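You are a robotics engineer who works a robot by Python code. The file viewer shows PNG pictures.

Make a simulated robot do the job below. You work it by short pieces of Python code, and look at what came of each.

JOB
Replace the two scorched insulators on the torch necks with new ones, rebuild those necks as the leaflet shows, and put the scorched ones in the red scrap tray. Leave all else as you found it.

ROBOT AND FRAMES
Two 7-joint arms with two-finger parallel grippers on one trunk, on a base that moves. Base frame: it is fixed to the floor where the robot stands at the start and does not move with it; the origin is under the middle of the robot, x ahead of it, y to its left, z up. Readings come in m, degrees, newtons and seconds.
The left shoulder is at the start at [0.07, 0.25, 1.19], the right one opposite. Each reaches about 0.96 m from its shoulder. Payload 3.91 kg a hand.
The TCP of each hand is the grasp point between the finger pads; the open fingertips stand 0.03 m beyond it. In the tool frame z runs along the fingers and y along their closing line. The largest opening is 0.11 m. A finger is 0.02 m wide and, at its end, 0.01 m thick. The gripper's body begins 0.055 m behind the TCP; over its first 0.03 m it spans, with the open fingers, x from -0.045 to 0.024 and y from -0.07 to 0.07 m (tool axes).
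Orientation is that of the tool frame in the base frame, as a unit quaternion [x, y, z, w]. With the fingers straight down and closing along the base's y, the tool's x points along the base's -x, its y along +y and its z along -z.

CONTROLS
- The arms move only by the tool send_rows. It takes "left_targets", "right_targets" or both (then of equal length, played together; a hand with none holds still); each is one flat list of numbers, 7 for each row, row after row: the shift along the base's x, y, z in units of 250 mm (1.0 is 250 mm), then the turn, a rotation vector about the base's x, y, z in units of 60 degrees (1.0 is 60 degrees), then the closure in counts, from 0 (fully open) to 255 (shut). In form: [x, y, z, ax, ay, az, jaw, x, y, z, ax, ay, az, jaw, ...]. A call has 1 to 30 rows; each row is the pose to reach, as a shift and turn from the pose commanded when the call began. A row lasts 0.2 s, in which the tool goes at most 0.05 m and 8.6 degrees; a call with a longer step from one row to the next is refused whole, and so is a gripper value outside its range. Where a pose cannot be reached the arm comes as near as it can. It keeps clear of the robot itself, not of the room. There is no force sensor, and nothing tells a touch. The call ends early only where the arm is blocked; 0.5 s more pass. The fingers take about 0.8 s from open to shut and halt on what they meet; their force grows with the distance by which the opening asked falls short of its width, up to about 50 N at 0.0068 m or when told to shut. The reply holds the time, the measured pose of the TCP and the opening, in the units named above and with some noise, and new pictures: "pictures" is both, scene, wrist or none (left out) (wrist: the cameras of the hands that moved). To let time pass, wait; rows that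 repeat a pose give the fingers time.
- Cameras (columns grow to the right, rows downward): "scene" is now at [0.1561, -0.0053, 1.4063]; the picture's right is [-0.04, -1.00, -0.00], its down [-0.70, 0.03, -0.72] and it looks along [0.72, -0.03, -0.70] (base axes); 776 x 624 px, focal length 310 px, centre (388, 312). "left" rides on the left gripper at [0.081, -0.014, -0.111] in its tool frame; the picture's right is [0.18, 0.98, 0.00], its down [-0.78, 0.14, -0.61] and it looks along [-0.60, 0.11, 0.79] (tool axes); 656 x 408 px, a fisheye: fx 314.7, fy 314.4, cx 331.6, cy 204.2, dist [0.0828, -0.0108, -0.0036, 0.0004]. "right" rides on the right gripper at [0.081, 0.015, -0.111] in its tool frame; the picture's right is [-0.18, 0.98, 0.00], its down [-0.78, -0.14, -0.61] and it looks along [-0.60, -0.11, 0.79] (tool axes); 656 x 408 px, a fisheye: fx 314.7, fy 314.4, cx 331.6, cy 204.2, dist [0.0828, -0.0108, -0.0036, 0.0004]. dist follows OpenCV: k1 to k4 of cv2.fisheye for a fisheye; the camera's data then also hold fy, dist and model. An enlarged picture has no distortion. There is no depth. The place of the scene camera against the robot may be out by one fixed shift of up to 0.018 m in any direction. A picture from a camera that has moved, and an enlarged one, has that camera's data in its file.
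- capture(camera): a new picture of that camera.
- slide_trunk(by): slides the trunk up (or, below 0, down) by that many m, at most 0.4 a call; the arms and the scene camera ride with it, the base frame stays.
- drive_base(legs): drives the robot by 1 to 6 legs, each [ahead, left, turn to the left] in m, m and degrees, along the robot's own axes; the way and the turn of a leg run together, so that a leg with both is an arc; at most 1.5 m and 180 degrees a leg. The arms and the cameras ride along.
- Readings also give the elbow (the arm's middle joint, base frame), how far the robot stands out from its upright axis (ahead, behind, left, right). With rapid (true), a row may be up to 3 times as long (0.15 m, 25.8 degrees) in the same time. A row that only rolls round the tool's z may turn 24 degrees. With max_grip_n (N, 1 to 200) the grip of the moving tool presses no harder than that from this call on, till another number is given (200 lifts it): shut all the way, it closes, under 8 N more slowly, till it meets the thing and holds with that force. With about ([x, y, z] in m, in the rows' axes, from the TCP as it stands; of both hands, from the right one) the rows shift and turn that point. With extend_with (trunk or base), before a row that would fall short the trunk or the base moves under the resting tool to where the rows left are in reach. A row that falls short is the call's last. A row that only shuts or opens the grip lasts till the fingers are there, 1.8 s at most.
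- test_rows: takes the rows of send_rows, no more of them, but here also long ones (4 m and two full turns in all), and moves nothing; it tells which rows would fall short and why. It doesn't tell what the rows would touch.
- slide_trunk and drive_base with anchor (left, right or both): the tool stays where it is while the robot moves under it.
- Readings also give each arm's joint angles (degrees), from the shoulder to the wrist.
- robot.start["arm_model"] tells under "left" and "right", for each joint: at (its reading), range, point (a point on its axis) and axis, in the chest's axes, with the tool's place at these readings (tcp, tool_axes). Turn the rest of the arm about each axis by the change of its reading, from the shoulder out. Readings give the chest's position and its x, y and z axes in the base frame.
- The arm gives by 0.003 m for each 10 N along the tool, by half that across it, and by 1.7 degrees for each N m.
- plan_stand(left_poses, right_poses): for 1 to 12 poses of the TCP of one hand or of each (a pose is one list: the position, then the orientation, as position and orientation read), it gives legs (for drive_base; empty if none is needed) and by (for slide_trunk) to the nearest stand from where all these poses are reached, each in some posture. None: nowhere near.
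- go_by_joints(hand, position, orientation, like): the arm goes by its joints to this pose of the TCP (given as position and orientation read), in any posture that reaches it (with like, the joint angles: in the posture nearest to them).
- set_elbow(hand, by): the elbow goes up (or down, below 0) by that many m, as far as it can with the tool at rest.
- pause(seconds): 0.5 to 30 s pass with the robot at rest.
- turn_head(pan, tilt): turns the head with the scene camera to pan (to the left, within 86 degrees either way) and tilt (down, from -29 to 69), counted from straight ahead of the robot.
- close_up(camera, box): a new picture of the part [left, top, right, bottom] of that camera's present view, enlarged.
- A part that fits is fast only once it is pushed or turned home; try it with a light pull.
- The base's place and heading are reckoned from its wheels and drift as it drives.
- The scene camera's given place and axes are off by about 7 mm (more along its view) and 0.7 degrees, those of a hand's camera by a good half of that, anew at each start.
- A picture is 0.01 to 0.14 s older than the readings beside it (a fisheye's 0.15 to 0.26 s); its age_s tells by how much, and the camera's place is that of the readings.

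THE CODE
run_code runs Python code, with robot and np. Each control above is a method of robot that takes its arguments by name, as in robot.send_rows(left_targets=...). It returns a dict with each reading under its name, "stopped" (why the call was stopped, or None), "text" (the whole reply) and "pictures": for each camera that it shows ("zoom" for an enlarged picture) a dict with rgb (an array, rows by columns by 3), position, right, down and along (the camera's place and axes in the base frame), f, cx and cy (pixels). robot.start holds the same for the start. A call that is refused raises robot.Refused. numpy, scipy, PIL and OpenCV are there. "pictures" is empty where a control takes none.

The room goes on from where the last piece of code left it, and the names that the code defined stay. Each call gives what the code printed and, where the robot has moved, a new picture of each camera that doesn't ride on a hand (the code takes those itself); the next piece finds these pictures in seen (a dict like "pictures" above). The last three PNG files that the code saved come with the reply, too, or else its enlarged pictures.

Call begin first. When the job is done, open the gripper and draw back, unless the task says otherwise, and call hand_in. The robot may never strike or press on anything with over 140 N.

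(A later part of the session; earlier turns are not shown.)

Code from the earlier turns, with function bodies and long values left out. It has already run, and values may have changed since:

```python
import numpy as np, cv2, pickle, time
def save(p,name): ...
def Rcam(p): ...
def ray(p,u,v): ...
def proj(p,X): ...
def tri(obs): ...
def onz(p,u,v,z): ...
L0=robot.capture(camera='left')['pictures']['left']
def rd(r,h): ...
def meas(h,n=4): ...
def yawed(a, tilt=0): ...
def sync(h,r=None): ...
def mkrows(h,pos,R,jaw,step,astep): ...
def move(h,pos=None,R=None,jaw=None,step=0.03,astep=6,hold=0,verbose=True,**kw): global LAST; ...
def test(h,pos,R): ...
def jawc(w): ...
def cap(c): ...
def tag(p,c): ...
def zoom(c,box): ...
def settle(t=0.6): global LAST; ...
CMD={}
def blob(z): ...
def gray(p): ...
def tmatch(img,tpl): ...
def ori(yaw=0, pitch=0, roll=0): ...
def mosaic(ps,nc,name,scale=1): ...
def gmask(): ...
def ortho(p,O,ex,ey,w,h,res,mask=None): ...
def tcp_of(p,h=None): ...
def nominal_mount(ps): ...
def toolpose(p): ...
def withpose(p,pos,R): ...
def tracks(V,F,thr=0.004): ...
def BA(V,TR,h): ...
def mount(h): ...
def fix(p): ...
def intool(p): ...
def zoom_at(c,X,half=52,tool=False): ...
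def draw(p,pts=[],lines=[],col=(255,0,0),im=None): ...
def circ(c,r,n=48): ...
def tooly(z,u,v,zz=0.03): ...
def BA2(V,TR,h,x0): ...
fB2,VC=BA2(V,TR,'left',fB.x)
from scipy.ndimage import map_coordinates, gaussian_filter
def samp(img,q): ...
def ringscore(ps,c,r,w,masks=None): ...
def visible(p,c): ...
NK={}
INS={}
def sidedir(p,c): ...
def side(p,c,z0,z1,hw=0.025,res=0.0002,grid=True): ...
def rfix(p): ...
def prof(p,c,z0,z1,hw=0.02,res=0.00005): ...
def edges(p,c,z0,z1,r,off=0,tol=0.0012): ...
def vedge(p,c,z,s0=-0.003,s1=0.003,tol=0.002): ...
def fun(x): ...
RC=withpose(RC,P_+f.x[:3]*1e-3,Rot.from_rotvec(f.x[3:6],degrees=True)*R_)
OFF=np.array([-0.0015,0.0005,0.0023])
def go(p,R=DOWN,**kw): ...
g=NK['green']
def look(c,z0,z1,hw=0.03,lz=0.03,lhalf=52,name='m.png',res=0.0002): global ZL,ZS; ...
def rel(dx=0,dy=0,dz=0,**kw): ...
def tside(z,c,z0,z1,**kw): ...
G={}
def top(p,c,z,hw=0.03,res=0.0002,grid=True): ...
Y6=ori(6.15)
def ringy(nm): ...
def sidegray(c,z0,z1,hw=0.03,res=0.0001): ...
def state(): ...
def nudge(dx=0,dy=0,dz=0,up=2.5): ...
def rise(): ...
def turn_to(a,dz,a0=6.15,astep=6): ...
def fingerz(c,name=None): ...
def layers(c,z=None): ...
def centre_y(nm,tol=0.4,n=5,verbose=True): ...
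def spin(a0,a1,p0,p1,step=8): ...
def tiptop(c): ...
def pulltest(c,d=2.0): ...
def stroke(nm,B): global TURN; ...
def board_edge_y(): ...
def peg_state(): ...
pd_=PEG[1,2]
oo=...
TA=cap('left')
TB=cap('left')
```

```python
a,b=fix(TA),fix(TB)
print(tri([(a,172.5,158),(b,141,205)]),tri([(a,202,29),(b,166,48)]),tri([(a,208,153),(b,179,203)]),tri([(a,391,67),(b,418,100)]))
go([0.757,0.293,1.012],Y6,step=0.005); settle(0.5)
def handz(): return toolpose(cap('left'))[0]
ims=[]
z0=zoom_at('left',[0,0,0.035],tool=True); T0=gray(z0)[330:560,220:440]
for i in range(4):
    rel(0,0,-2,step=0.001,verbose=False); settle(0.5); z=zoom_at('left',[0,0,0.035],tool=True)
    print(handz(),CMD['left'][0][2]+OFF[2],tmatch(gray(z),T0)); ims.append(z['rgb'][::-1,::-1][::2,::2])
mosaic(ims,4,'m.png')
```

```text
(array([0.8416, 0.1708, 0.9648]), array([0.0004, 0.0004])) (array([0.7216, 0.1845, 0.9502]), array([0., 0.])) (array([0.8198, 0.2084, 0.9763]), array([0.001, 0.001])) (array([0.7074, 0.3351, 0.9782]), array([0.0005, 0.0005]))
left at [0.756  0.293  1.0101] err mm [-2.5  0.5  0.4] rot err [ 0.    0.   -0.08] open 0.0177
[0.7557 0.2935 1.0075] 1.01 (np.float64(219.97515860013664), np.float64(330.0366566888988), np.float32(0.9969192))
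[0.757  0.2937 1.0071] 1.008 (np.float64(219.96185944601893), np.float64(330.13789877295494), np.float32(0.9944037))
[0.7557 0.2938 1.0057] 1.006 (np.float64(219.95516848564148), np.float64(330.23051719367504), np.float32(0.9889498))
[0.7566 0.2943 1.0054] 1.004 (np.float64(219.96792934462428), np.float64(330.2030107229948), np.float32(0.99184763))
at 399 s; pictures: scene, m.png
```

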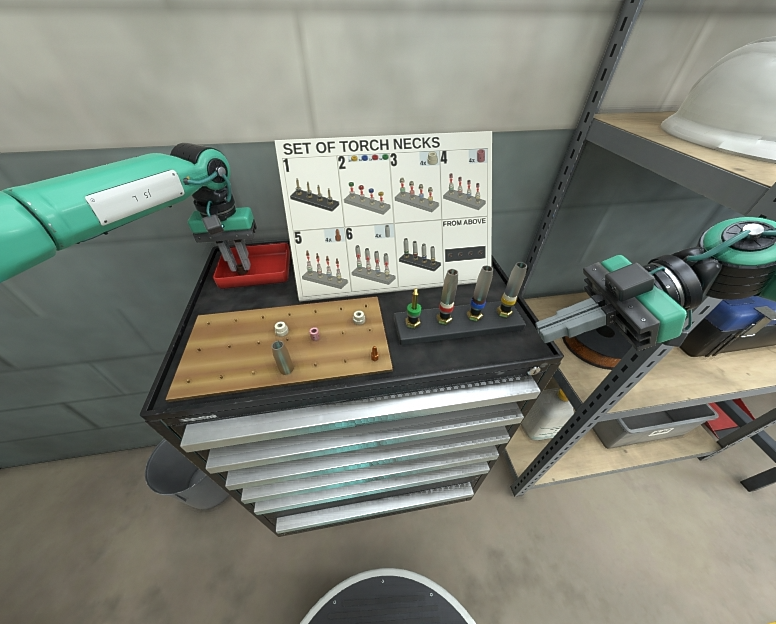

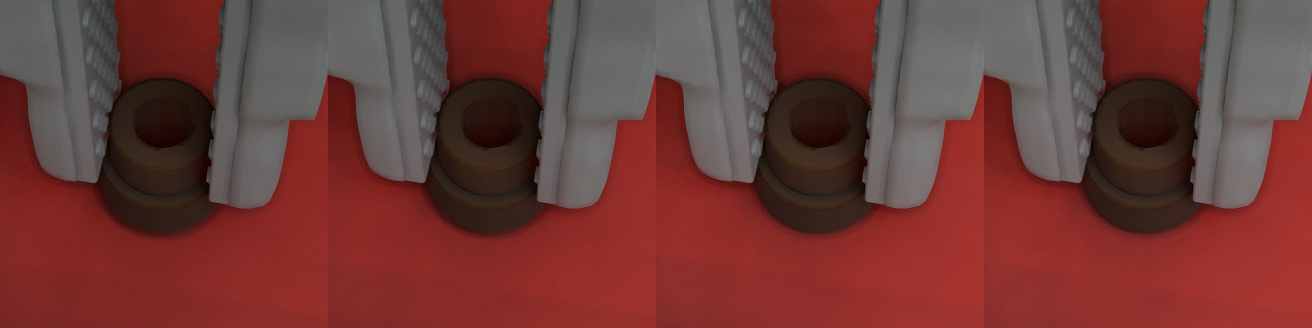

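```python
rel(0,0,1.5,verbose=False); G['tray']=CMD['left'][0].copy()
move('left',jaw=jawc(0.03),hold=4); settle(0.5); rel(0,0,90,step=0.012); settle(0.5); save(cap('left'),'m1.png')
ia=INS['a']
go([0.58,0.29,1.11],Y6,step=0.03); go([ia[0],ia[1],1.11],Y6,step=0.03); go([ia[0],ia[1],1.03],Y6,step=0.012); settle(0.6)
look(ia,0.96,1.02,hw=0.02,lz=0.04,lhalf=52,name='m0.png',res=0.0001); print(toolpose(ZL)[0])
```

```text
left at [0.7569 0.2927 1.0042] err mm [-1.6  0.2  1. ] rot err [ 0.11  0.01 -0.08] open 0.0306
left at [0.7552 0.2935 1.0949] err mm [-3.3  1.   1.7] rot err [ 0.11  0.01 -0.08] open 0.0306
left at [0.5795 0.2881 1.109 ] err mm [-2.  -1.4  1.3] rot err [ 0.12 -0.11  0.04] open 0.0306
left at [0.5814 0.0254 1.1106] err mm [-3.7  0.8  2.9] rot err [0.11 0.01 0.04] open 0.0306
left at [0.5843 0.0266 1.0297] err mm [-0.8  2.   2. ] rot err [0.11 0.01 0.04] open 0.0306
[0.584  0.0269 1.0296]
at 410 s; pictures: scene, m1.png, m0.png
```

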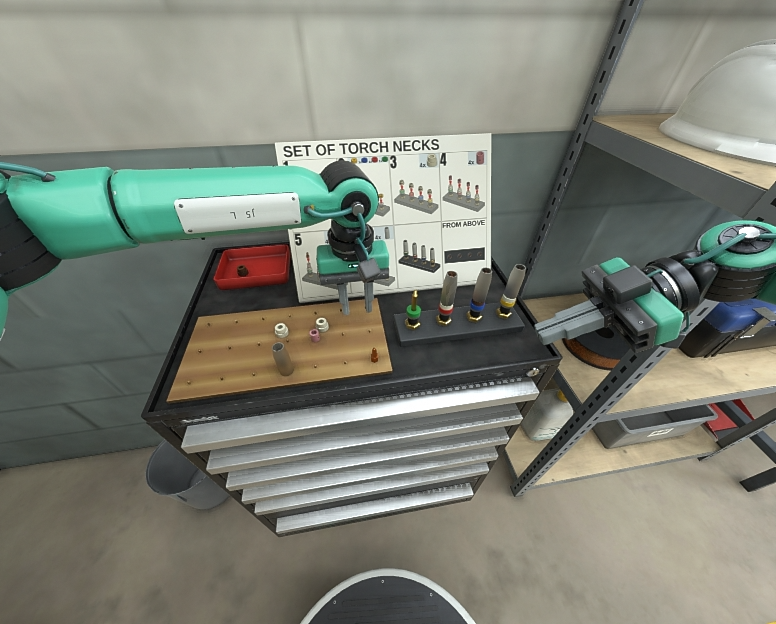

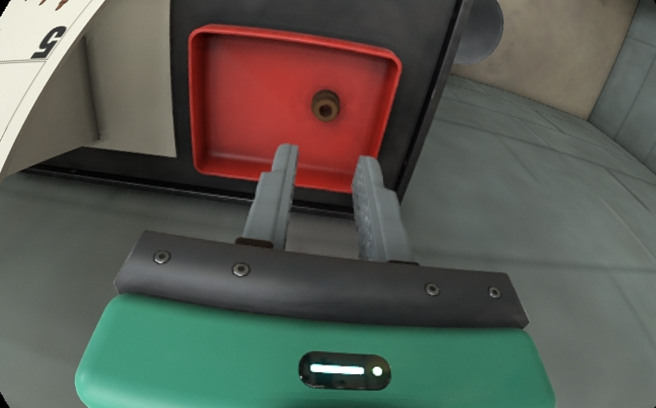

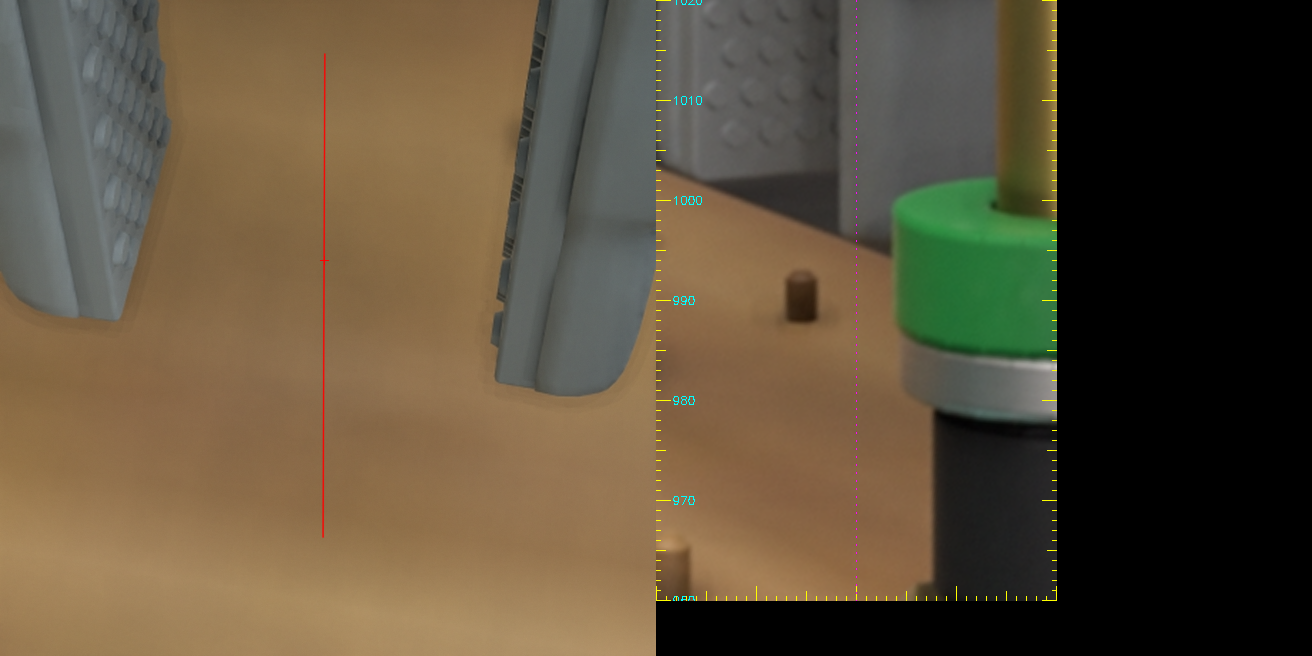

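```python
rel(0,0,50,step=0.012); go([0.545,0.07,1.08],Y6,step=0.02); settle(1.0)
W2=cap('left'); save(W2,'m0.png')
save(top(fix(W2),[0.56,0.10],0.986,hw=0.13,res=0.0004),'m1.png')
r=robot.close_up(camera='scene',box=[240,270,420,400]); save(r['pictures']['zoom'],'m2.png')
```

```text
left at [0.5828 0.0252 1.0794] err mm [-2.3  0.6  1.7] rot err [0.11 0.01 0.04] open 0.0306
left at [0.5417 0.0692 1.08  ] err mm [-4.8 -0.3  2.3] rot err [ 0.13 -0.22 -0.08] open 0.0306
at 414 s; pictures: scene, m0.png, m1.png, m2.png
```

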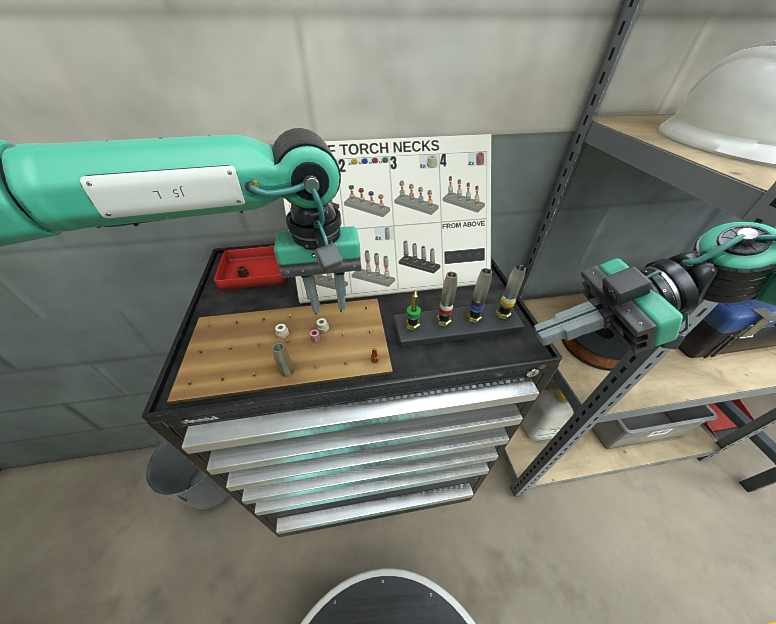

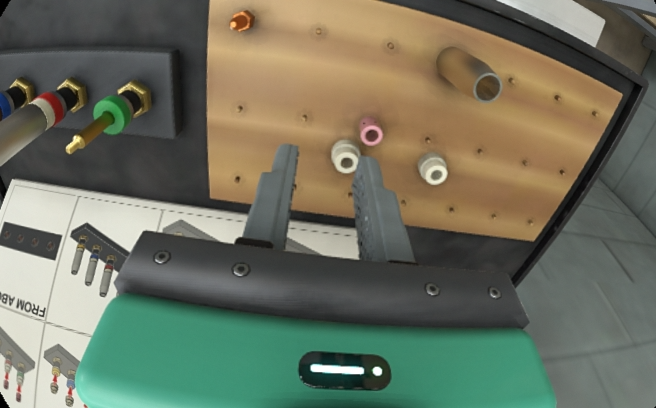

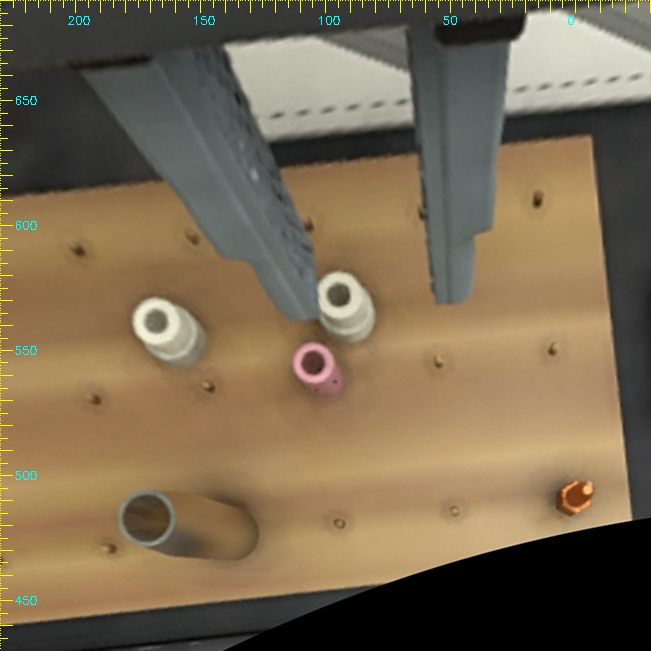

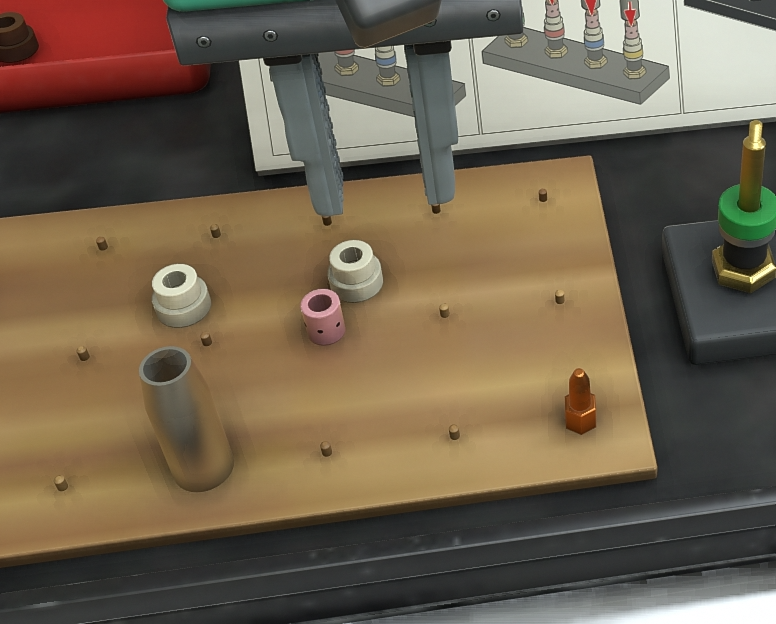

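```python
def fit_top(c0,zt,radii,search=0.004,zm=None):
    """fit concentric circles at height zt in the left camera; returns world centre, offset in base axes from TCP"""
    z=zm or zoom_at('left',[c0[0],c0[1],zt],half=52); p=fix(z); t,R=toolpose(z)
    hw=max(radii)+search+0.002; res=0.0001
    im=top(p,c0,zt,hw=hw,res=res,grid=False).astype(np.float32)
    gx=gaussian_filter(im,[1.5,1.5,0],order=[0,1,0]); gy=gaussian_filter(im,[1.5,1.5,0],order=[1,0,0])
    a=np.linspace(0,2*np.pi,90,endpoint=False); n0=(im.shape[0]-1)/2
    def sc(u,v,rr):
        s=0
        for r in rr:
            U=np.clip(np.round(u[...,None]+r/res*np.cos(a)).astype(int),0,im.shape[1]-1); Vv=np.clip(np.round(v[...,None]+r/res*np.sin(a)).astype(int),0,im.shape[0]-1)
            gg=np.linalg.norm(gx[Vv,U]*np.cos(a)[:,None]+gy[Vv,U]*np.sin(a)[:,None],axis=-1); s=s+np.sqrt(gg).mean(-1)
        return s/len(rr)
    k=np.arange(-search/res,search/res+1); u,v=np.meshgrid(n0+k,n0+k); S=sc(u,v,radii); i=np.unravel_index(S.argmax(),S.shape)
    c=np.array([c0[0]-(v[i]-n0)*res,c0[1]-(u[i]-n0)*res,zt])
    dbg=draw(p,[c],[circ(c,r) for r in radii])[::-1,::-1]
    return c,(c-t)*1000,S.max()/np.median(S),dbg
go([0.5725,0.095,1.08],Y6); settle(0.5)
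c,d,q,dbg=fit_top([0.5725,0.095],0.9862,[0.0049,0.0091]); print(c,d,q); save(dbg,'m0.png')
if q>1.5:
    go([c[0],c[1],1.03],Y6,step=0.012,jaw=jawc(0.029)); settle(0.5)
    c,d,q,dbg=fit_top(c,0.9862,[0.0049,0.0091]); print(c,d,q); save(dbg,'m1.png')
    look(c,0.96,1.02,hw=0.02,lz=0.04,lhalf=52,name='m2.png',res=0.0001)
```

```text
left at [0.5701 0.0943 1.0805] err mm [-3.9 -0.2  2.8] rot err [-0.01  0.11 -0.08] open 0.0306
[0.5725 0.0942 0.9862] [  2.052    1.0148 -93.7368] 4.061383895045918
left at [0.5705 0.0929 1.0304] err mm [-3.5 -0.8  2.7] rot err [ 0.01 -0.23  0.04] open 0.0306
[0.572  0.0943 0.9862] [  1.2051   2.1091 -41.7145] 3.7364657376506307
at 417 s; pictures: scene, m0.png, m1.png, m2.png
```

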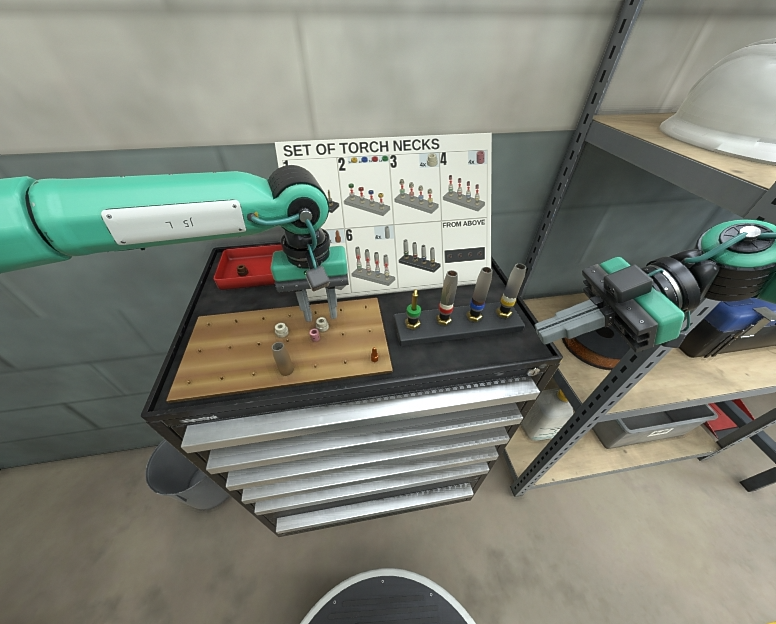

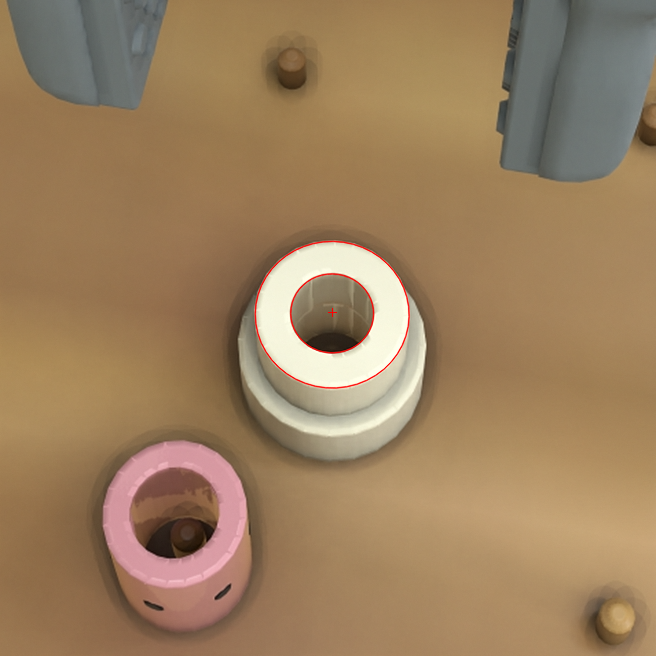

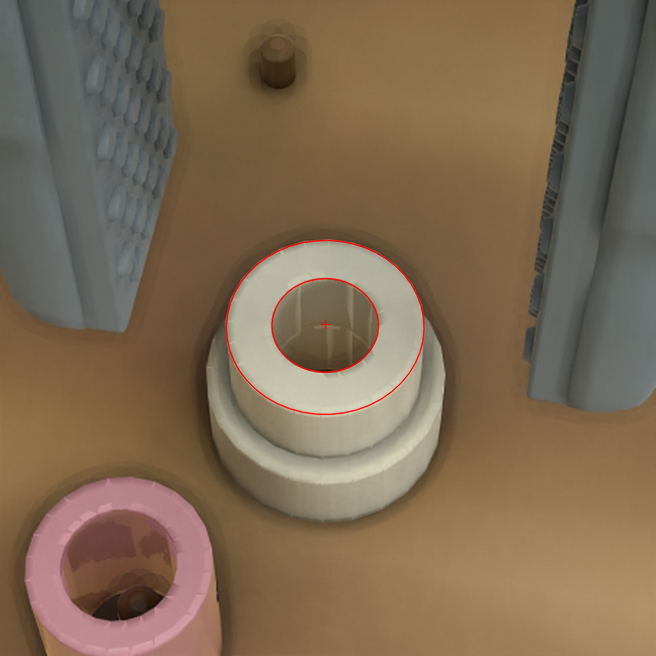

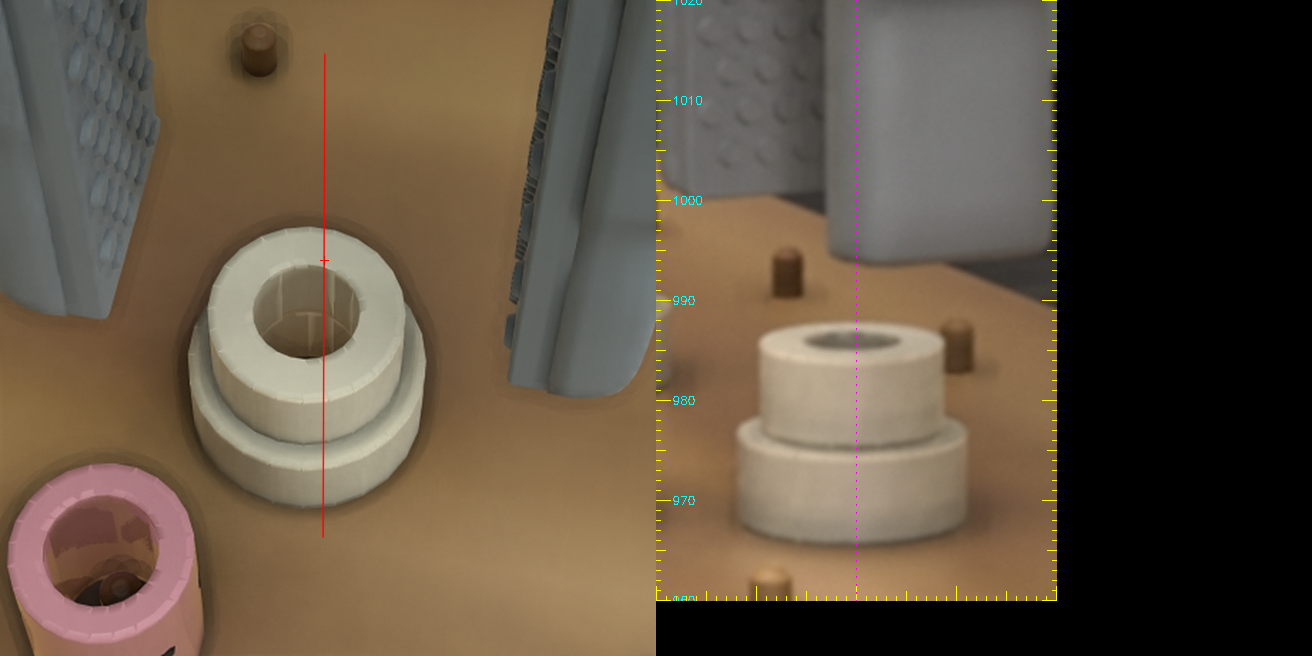

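```python
rel(1.0,1.7,-19,step=0.005); settle(0.5)
c,d,q,dbg=fit_top(c,0.9862,[0.0049,0.0091]); print(c,d,q)
if abs(d[1])>0.8 or abs(d[0])>1.5: nudge(d[0]*0.7,d[1]*0.7,0); c,d,q,dbg=fit_top(c,0.9862,[0.0049,0.0091]); print(c,d,q)
assert q>2 and abs(d[1])<1.5
move('left',jaw=255,hold=4,max_grip_n=15); settle(0.5)
look(c,0.96,1.02,hw=0.02,lz=0.04,lhalf=52,name='m0.png',res=0.0001)
rel(0,0,25,step=0.005); go([c[0],c[1],1.125],Y6,step=0.02); go([g[0],g[1],1.125],Y6,step=0.02); go([g[0],g[1],1.11],Y6,step=0.005); settle(0.6)
look(g,1.02,1.10,hw=0.025,lz=0.05,lhalf=52,name='m1.png',res=0.000125); print(ringy('green')[:2])
```

```text
left at [0.5735 0.0953 1.0107] err mm [-1.5 -0.1  2. ] rot err [-0.01  0.11  0.04] open 0.0305
[0.5727 0.0945 0.9862] [ -0.6217  -0.7429 -24.7592] 3.505166997935799
left at [0.5734 0.0948 1.0111] err mm [-1.6 -0.6  2.4] rot err [ 0.01 -0.11  0.04] open 0.0166
left at [0.5748 0.098  1.0358] err mm [-0.2  2.6  2.1] rot err [ 0.01 -0.11  0.04] open 0.0166
left at [0.5736 0.0944 1.1237] err mm [-0.6  0.4  1. ] rot err [ 0.01 -0.11  0.04] open 0.0166
left at [ 0.5589 -0.076   1.1257] err mm [-3.9 -0.6  3. ] rot err [0.11 0.01 0.04] open 0.0166
left at [ 0.5595 -0.0755  1.1111] err mm [-3.3 -0.1  3.4] rot err [0.   0.   0.04] open 0.0166
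(np.float64(0.7061353025755802), np.float64(24.850000000000712))
at 429 s; pictures: scene, m0.png, m1.png
```

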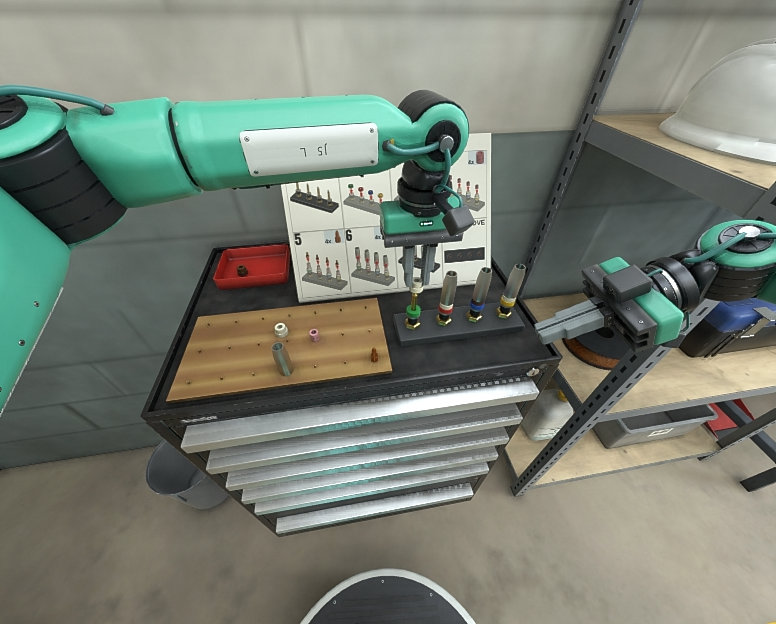

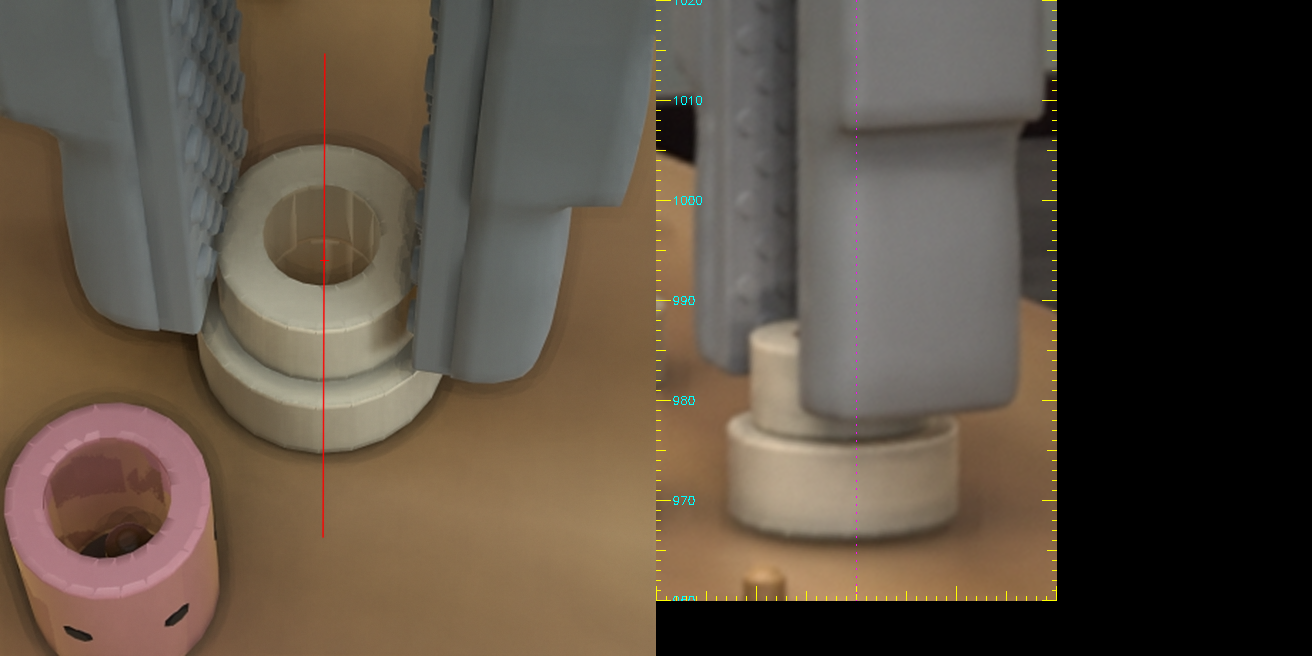

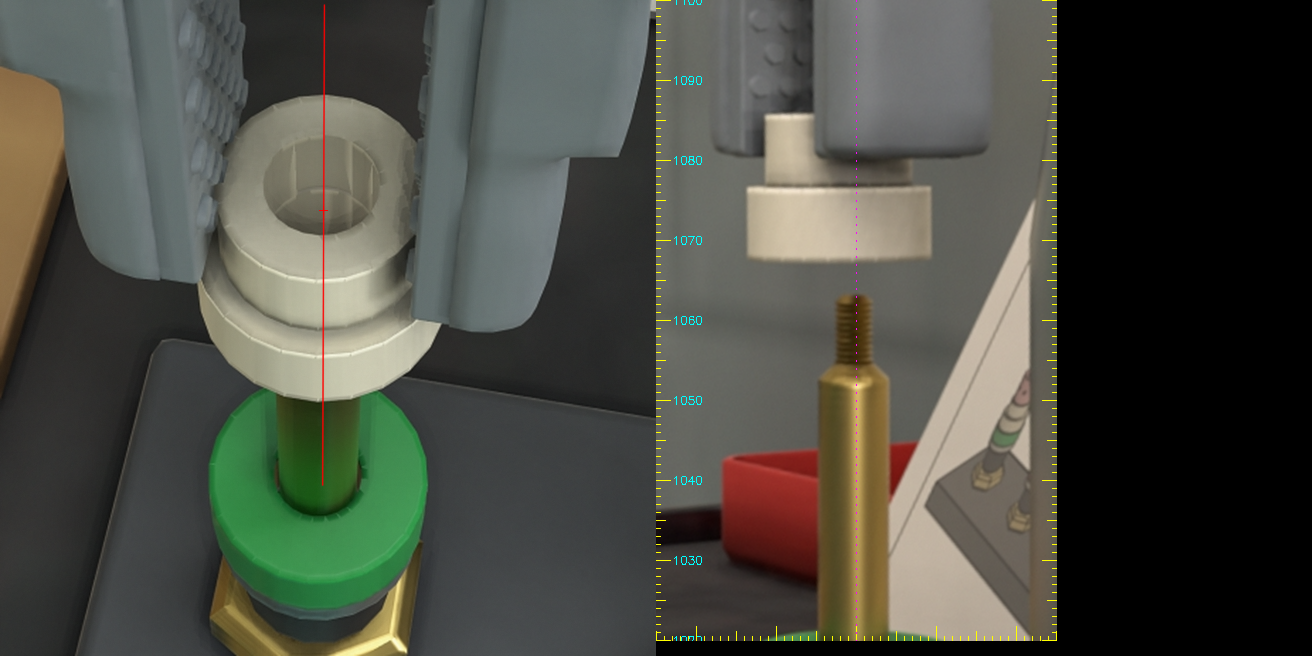

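```python
def align_err(nm,drop,r,zspan,party=0.0,tol=0.003):
    """drop: part's bottom below TCP (m). returns base dx,dy (mm) to move, and bottom height"""
    c=NK[nm]; dy,w,zl=ringy(nm); t,R=toolpose(zl); zb=t[2]-drop
    d=np.linalg.norm(c[:2]-RC['position'][:2]); half=max(52,0.055/d*315*1.2)
    z=zoom_at('right',[c[0],c[1],1.045],half=half); p=rfix(z)
    ref=edges(p,c,0.994,1.001,0.0092,tol=0.0015); ep=edges(p,c,zb+zspan[0],zb+zspan[1],r,tol=tol)
    s=(ref.mean()-ep.mean())*1000; e=sidedir(p,c)[:2]; ty=R.apply([0,1,0])[:2]
    dxy=np.linalg.solve(np.array([e,ty]),[s,dy-party])
    print('  s %.2f (w %.1f, ref w %.1f) ytool %.2f -> dxy'%(s,np.diff(ep)[0]*1000,np.diff(ref)[0]*1000,dy-party),np.round(dxy,2),'bottom',round(zb*1000,1))
    assert abs(np.diff(ep)[0]-2*r)<0.0012,'edge fit'
    return dxy,zb
DI=1.1105-1.0677
dxy,zb=align_err('green',DI,0.0114,(0.002,0.007),0.1)
rel(dxy[0],dxy[1],-8,step=0.002); settle(0.5)
dxy,zb=align_err('green',DI,0.0114,(0.002,0.007),0.1)
rel(dxy[0]*0.6,dxy[1]*0.6,-4,step=0.002); settle(0.5)
dxy,zb=align_err('green',DI,0.0114,(0.002,0.007),0.1)
look(g,1.02,1.10,hw=0.025,lz=0.05,lhalf=52,name='m1.png',res=0.000125)
```

```text
s 1.80 (w 23.1, ref w 18.6) ytool 0.63 -> dxy [2.36 0.89] bottom 1067.5
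left at [ 0.5626 -0.0746  1.1023] err mm [-2.5 -0.1  2.6] rot err [ 0.01 -0.11  0.04] open 0.0166
  s -0.78 (w 23.0, ref w 18.6) ytool 0.45 -> dxy [-0.68  0.38] bottom 1059.0
left at [ 0.5625 -0.0732  1.0966] err mm [-2.2  1.1  0.9] rot err [ 0.01 -0.11  0.04] open 0.0166
  s 0.15 (w 22.9, ref w 18.5) ytool -1.42 -> dxy [-0.49 -1.48] bottom 1054.4
at 432 s; pictures: scene, m1.png
```

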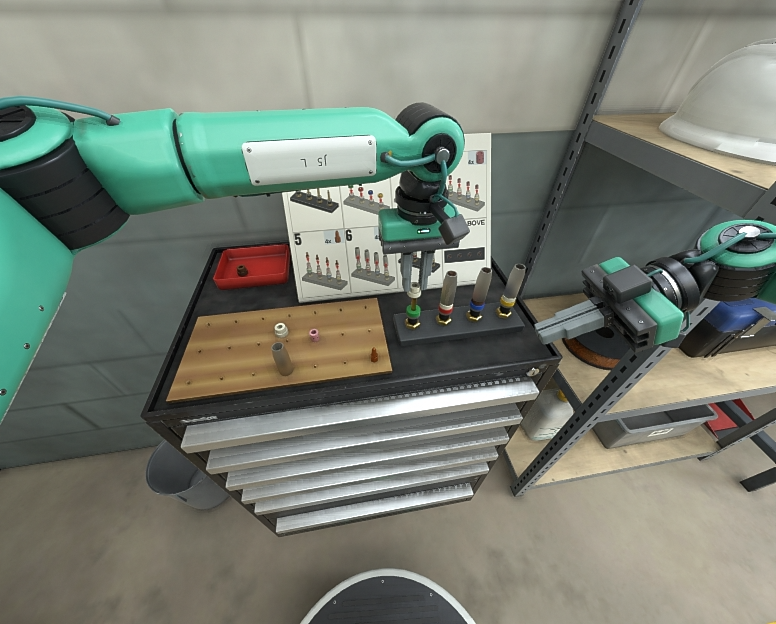

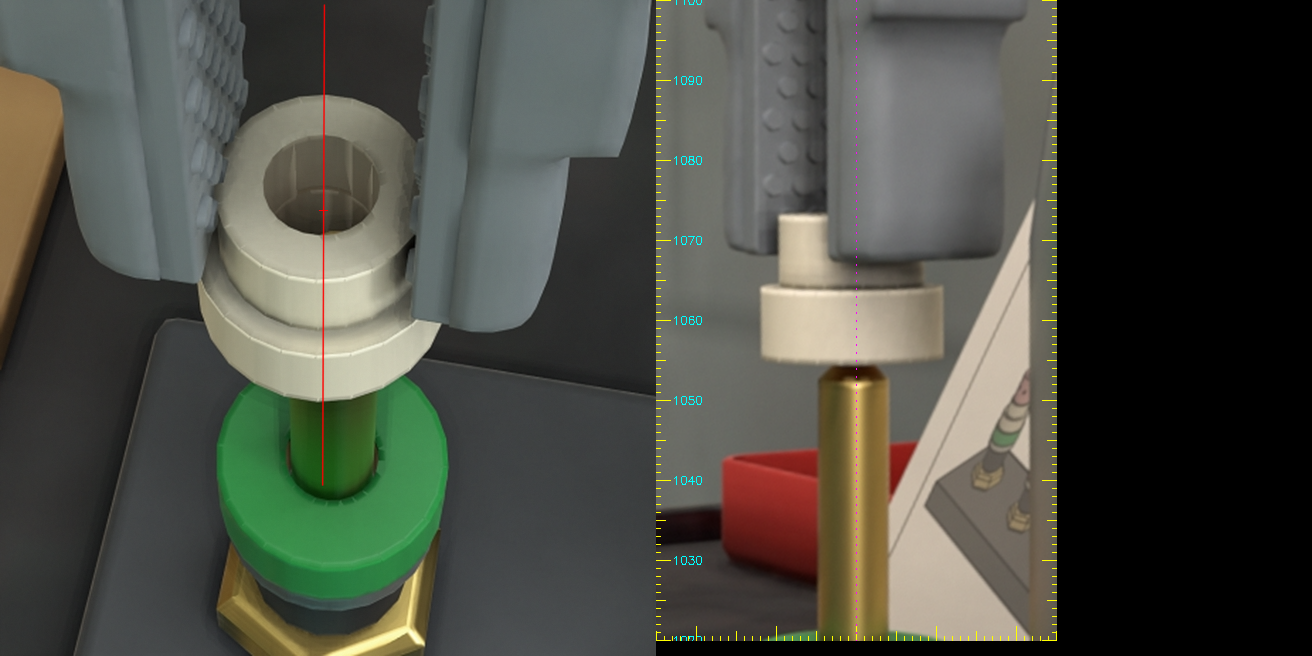

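```python
EST=[]
def est(dxy): EST.append(CMD['left'][0][:2]+np.array(dxy)*1e-3)
def down_to(dz,step=0.0015):
    t=np.mean(EST[-6:],0); return move('left',[t[0],t[1],CMD['left'][0][2]-dz*1e-3],step=step)
c0=CMD['left'][0][:2].copy()
EST=[c0-np.array([-0.41,0.23])*1e-3,c0-np.array([-0.41,0.23])*1e-3+np.array([-0.68,0.38])*1e-3,c0+np.array([-0.49,-1.48])*1e-3]
nudge(*((np.mean(EST,0)-c0)*1000),0.5)
dxy,zb=align_err('green',DI,0.0114,(0.002,0.007),0.1); est(dxy)
down_to(8); settle(0.5)
dxy,zb=align_err('green',DI,0.0114,(0.002,0.007),0.1)
look(g,1.02,1.10,hw=0.025,lz=0.05,lhalf=52,name='m1.png',res=0.000125)
```

```text
s -0.35 (w 23.0, ref w 18.5) ytool -0.26 -> dxy [-0.53 -0.32] bottom 1055.7
left at [ 0.56   -0.0747  1.0894] err mm [-4.5  0.2  1.2] rot err [0.   0.   0.04] open 0.0166
  s -0.38 (w 22.8, ref w 18.5) ytool 0.39 -> dxy [-0.25  0.36] bottom 1047.1
at 436 s; pictures: scene, m1.png
```

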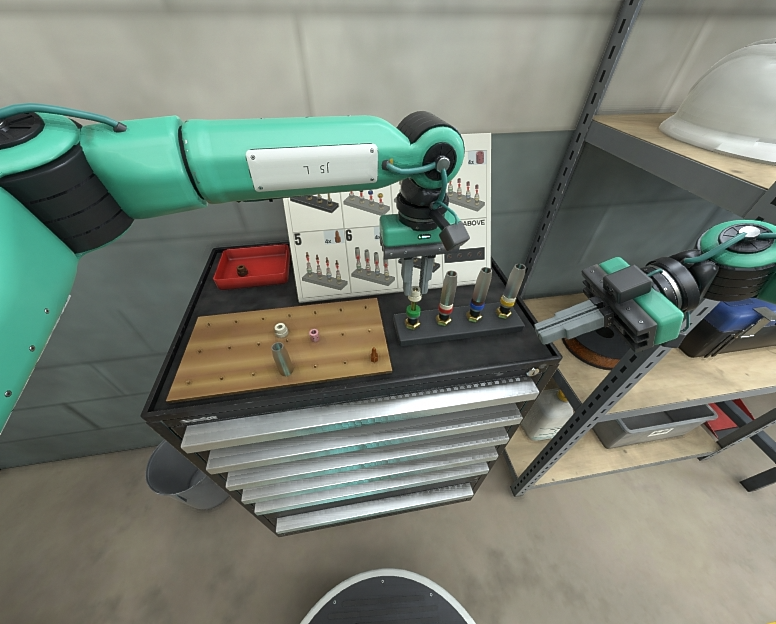

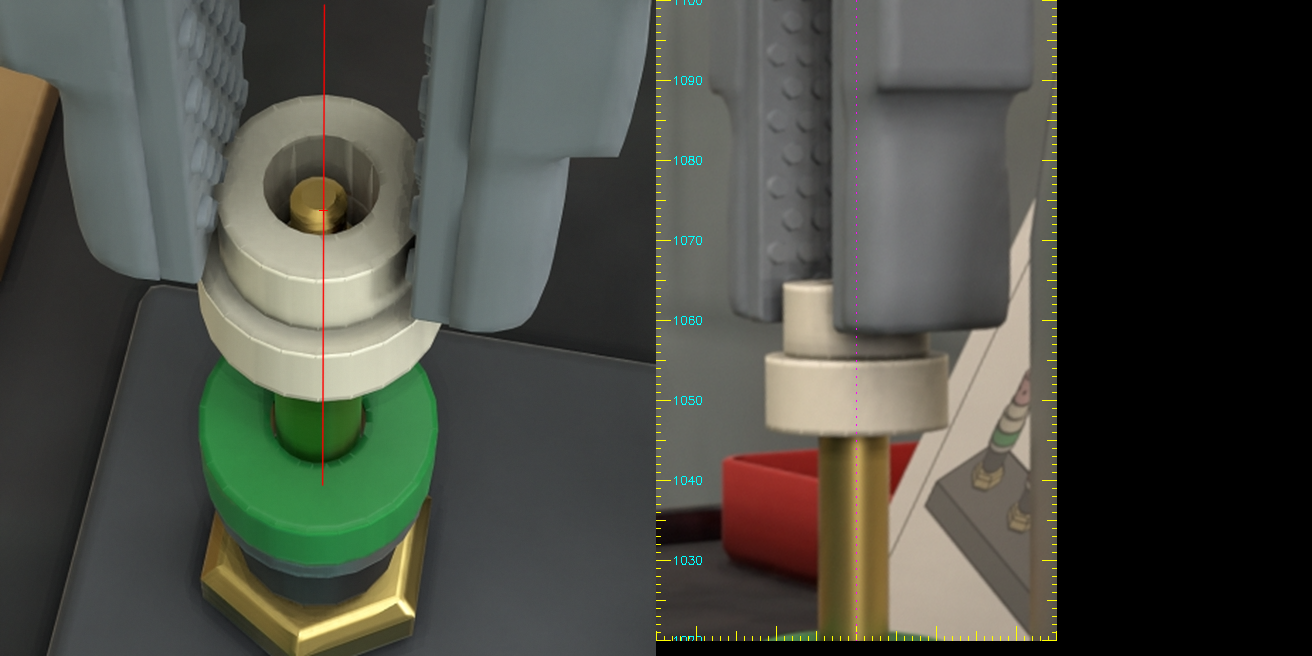

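```python
est(dxy); down_to(24.5,step=0.0025); settle(0.5)
look(g,1.0,1.08,hw=0.025,lz=0.04,lhalf=52,name='m0.png',res=0.000125)
down_to(4); settle(0.5)
look(g,1.0,1.08,hw=0.025,lz=0.04,lhalf=52,name='m1.png',res=0.000125)
```

```text
left at [ 0.5621 -0.0764  1.0637] err mm [-2.3 -1.6  0. ] rot err [0.   0.   0.04] open 0.0166
left at [ 0.5628 -0.0757  1.0619] err mm [-1.6 -0.9  2.2] rot err [ 0.01 -0.11  0.04] open 0.0166
at 440 s; pictures: scene, m0.png, m1.png
```

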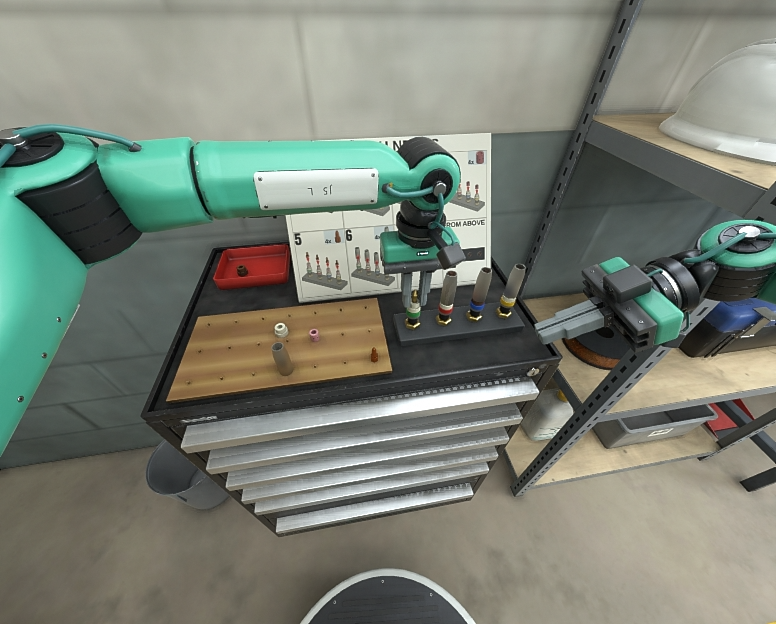

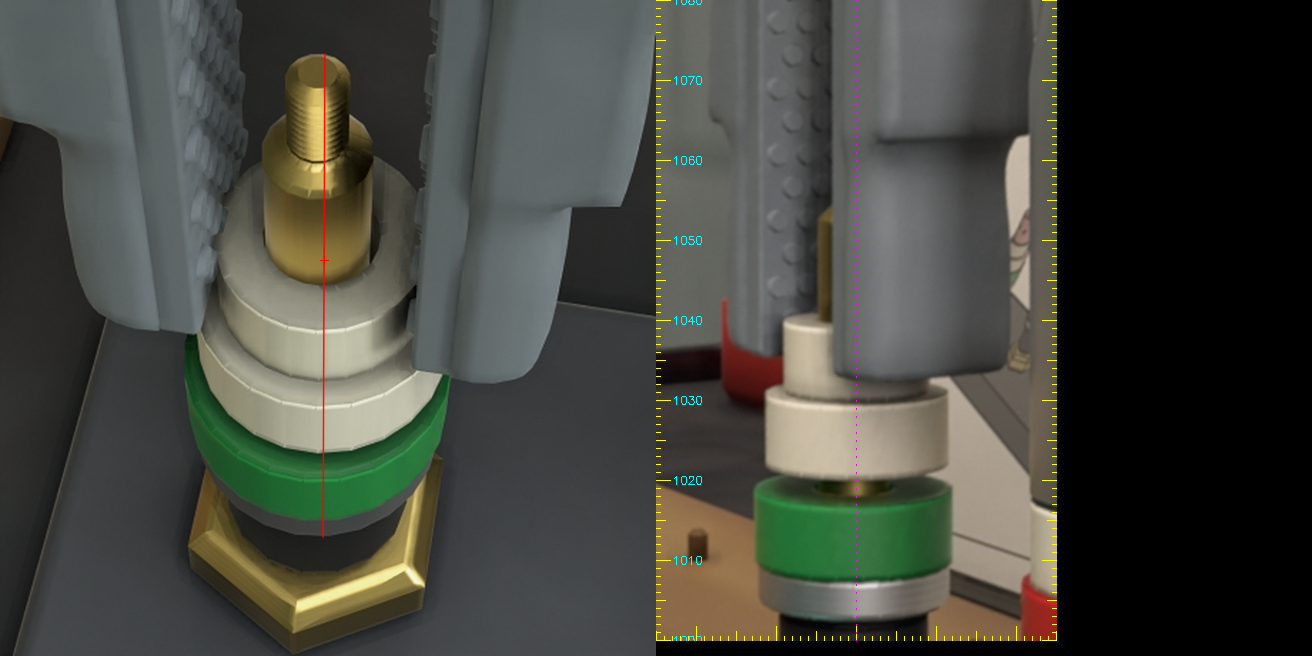

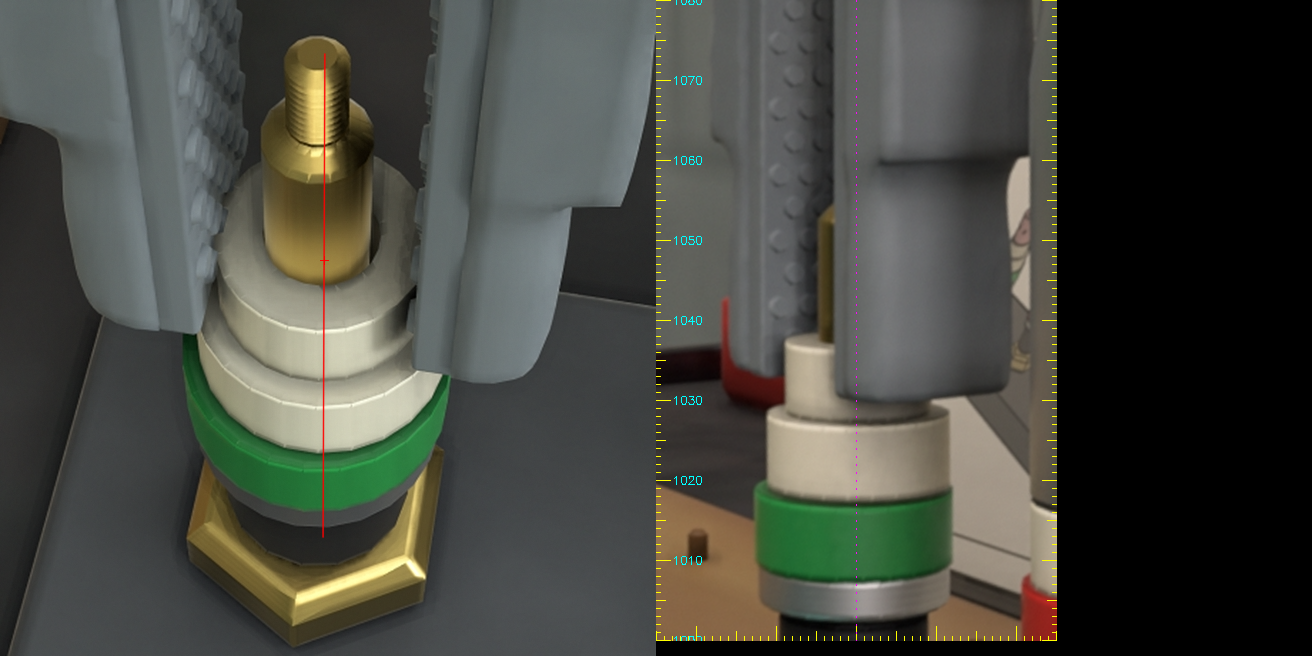

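```python
rel(-0.8,0.5,-1.0); settle(0.5)
move('left',jaw=jawc(0.029),hold=4); settle(0.5); rel(0,0,45,step=0.006); settle(0.5)
look(g,1.0,1.08,hw=0.025,lz=0.07,lhalf=52,name='m0.png',res=0.000125); print(layers(g)[0])
go([g[0],g[1],1.12],Y6); go([pd_[0],pd_[1],1.12],Y6,step=0.025); go([pd_[0]-0.001,pd_[1]+0.001,1.06],Y6,step=0.02); settle(0.5)
c,d,q,dbg=fit_top(pd_,0.9862,[0.0049,0.0079]); print(c,d,q); save(dbg,'m1.png')
```

```text
left at [ 0.5618 -0.0747  1.0627] err mm [-1.8 -0.4  4. ] rot err [ 0.01 -0.11  0.04] open 0.0166
left at [ 0.5614 -0.0731  1.0608] err mm [-2.2  1.2  2.1] rot err [ 0.12 -0.11  0.04] open 0.0288
left at [ 0.5619 -0.0722  1.1066] err mm [-1.7  2.1  2.9] rot err [ 0.11  0.01 -0.08] open 0.0288
{'collar_bot': 1002.45, 'ring_bot': 1007.1, 'ring_top': 1017.15, 'flange_top': 1026.25, 'ins_top': 1036.2, 'dif_top': 1054.4, 'tip_top': 1087.4}
left at [ 0.5591 -0.0751  1.1203] err mm [-3.7  0.3  2.6] rot err [0.   0.   0.04] open 0.0288
left at [0.5454 0.105  1.1214] err mm [-1.7  1.5  3.7] rot err [-0.22 -0.13 -0.19] open 0.0288
left at [0.5434 0.1031 1.0609] err mm [-2.7 -1.4  3.2] rot err [0.   0.   0.04] open 0.0288
[0.5458 0.105  0.9862] [  2.2485   1.5305 -74.636 ] 3.3166939506875166
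at 449 s; pictures: scene, m0.png, m1.png
```

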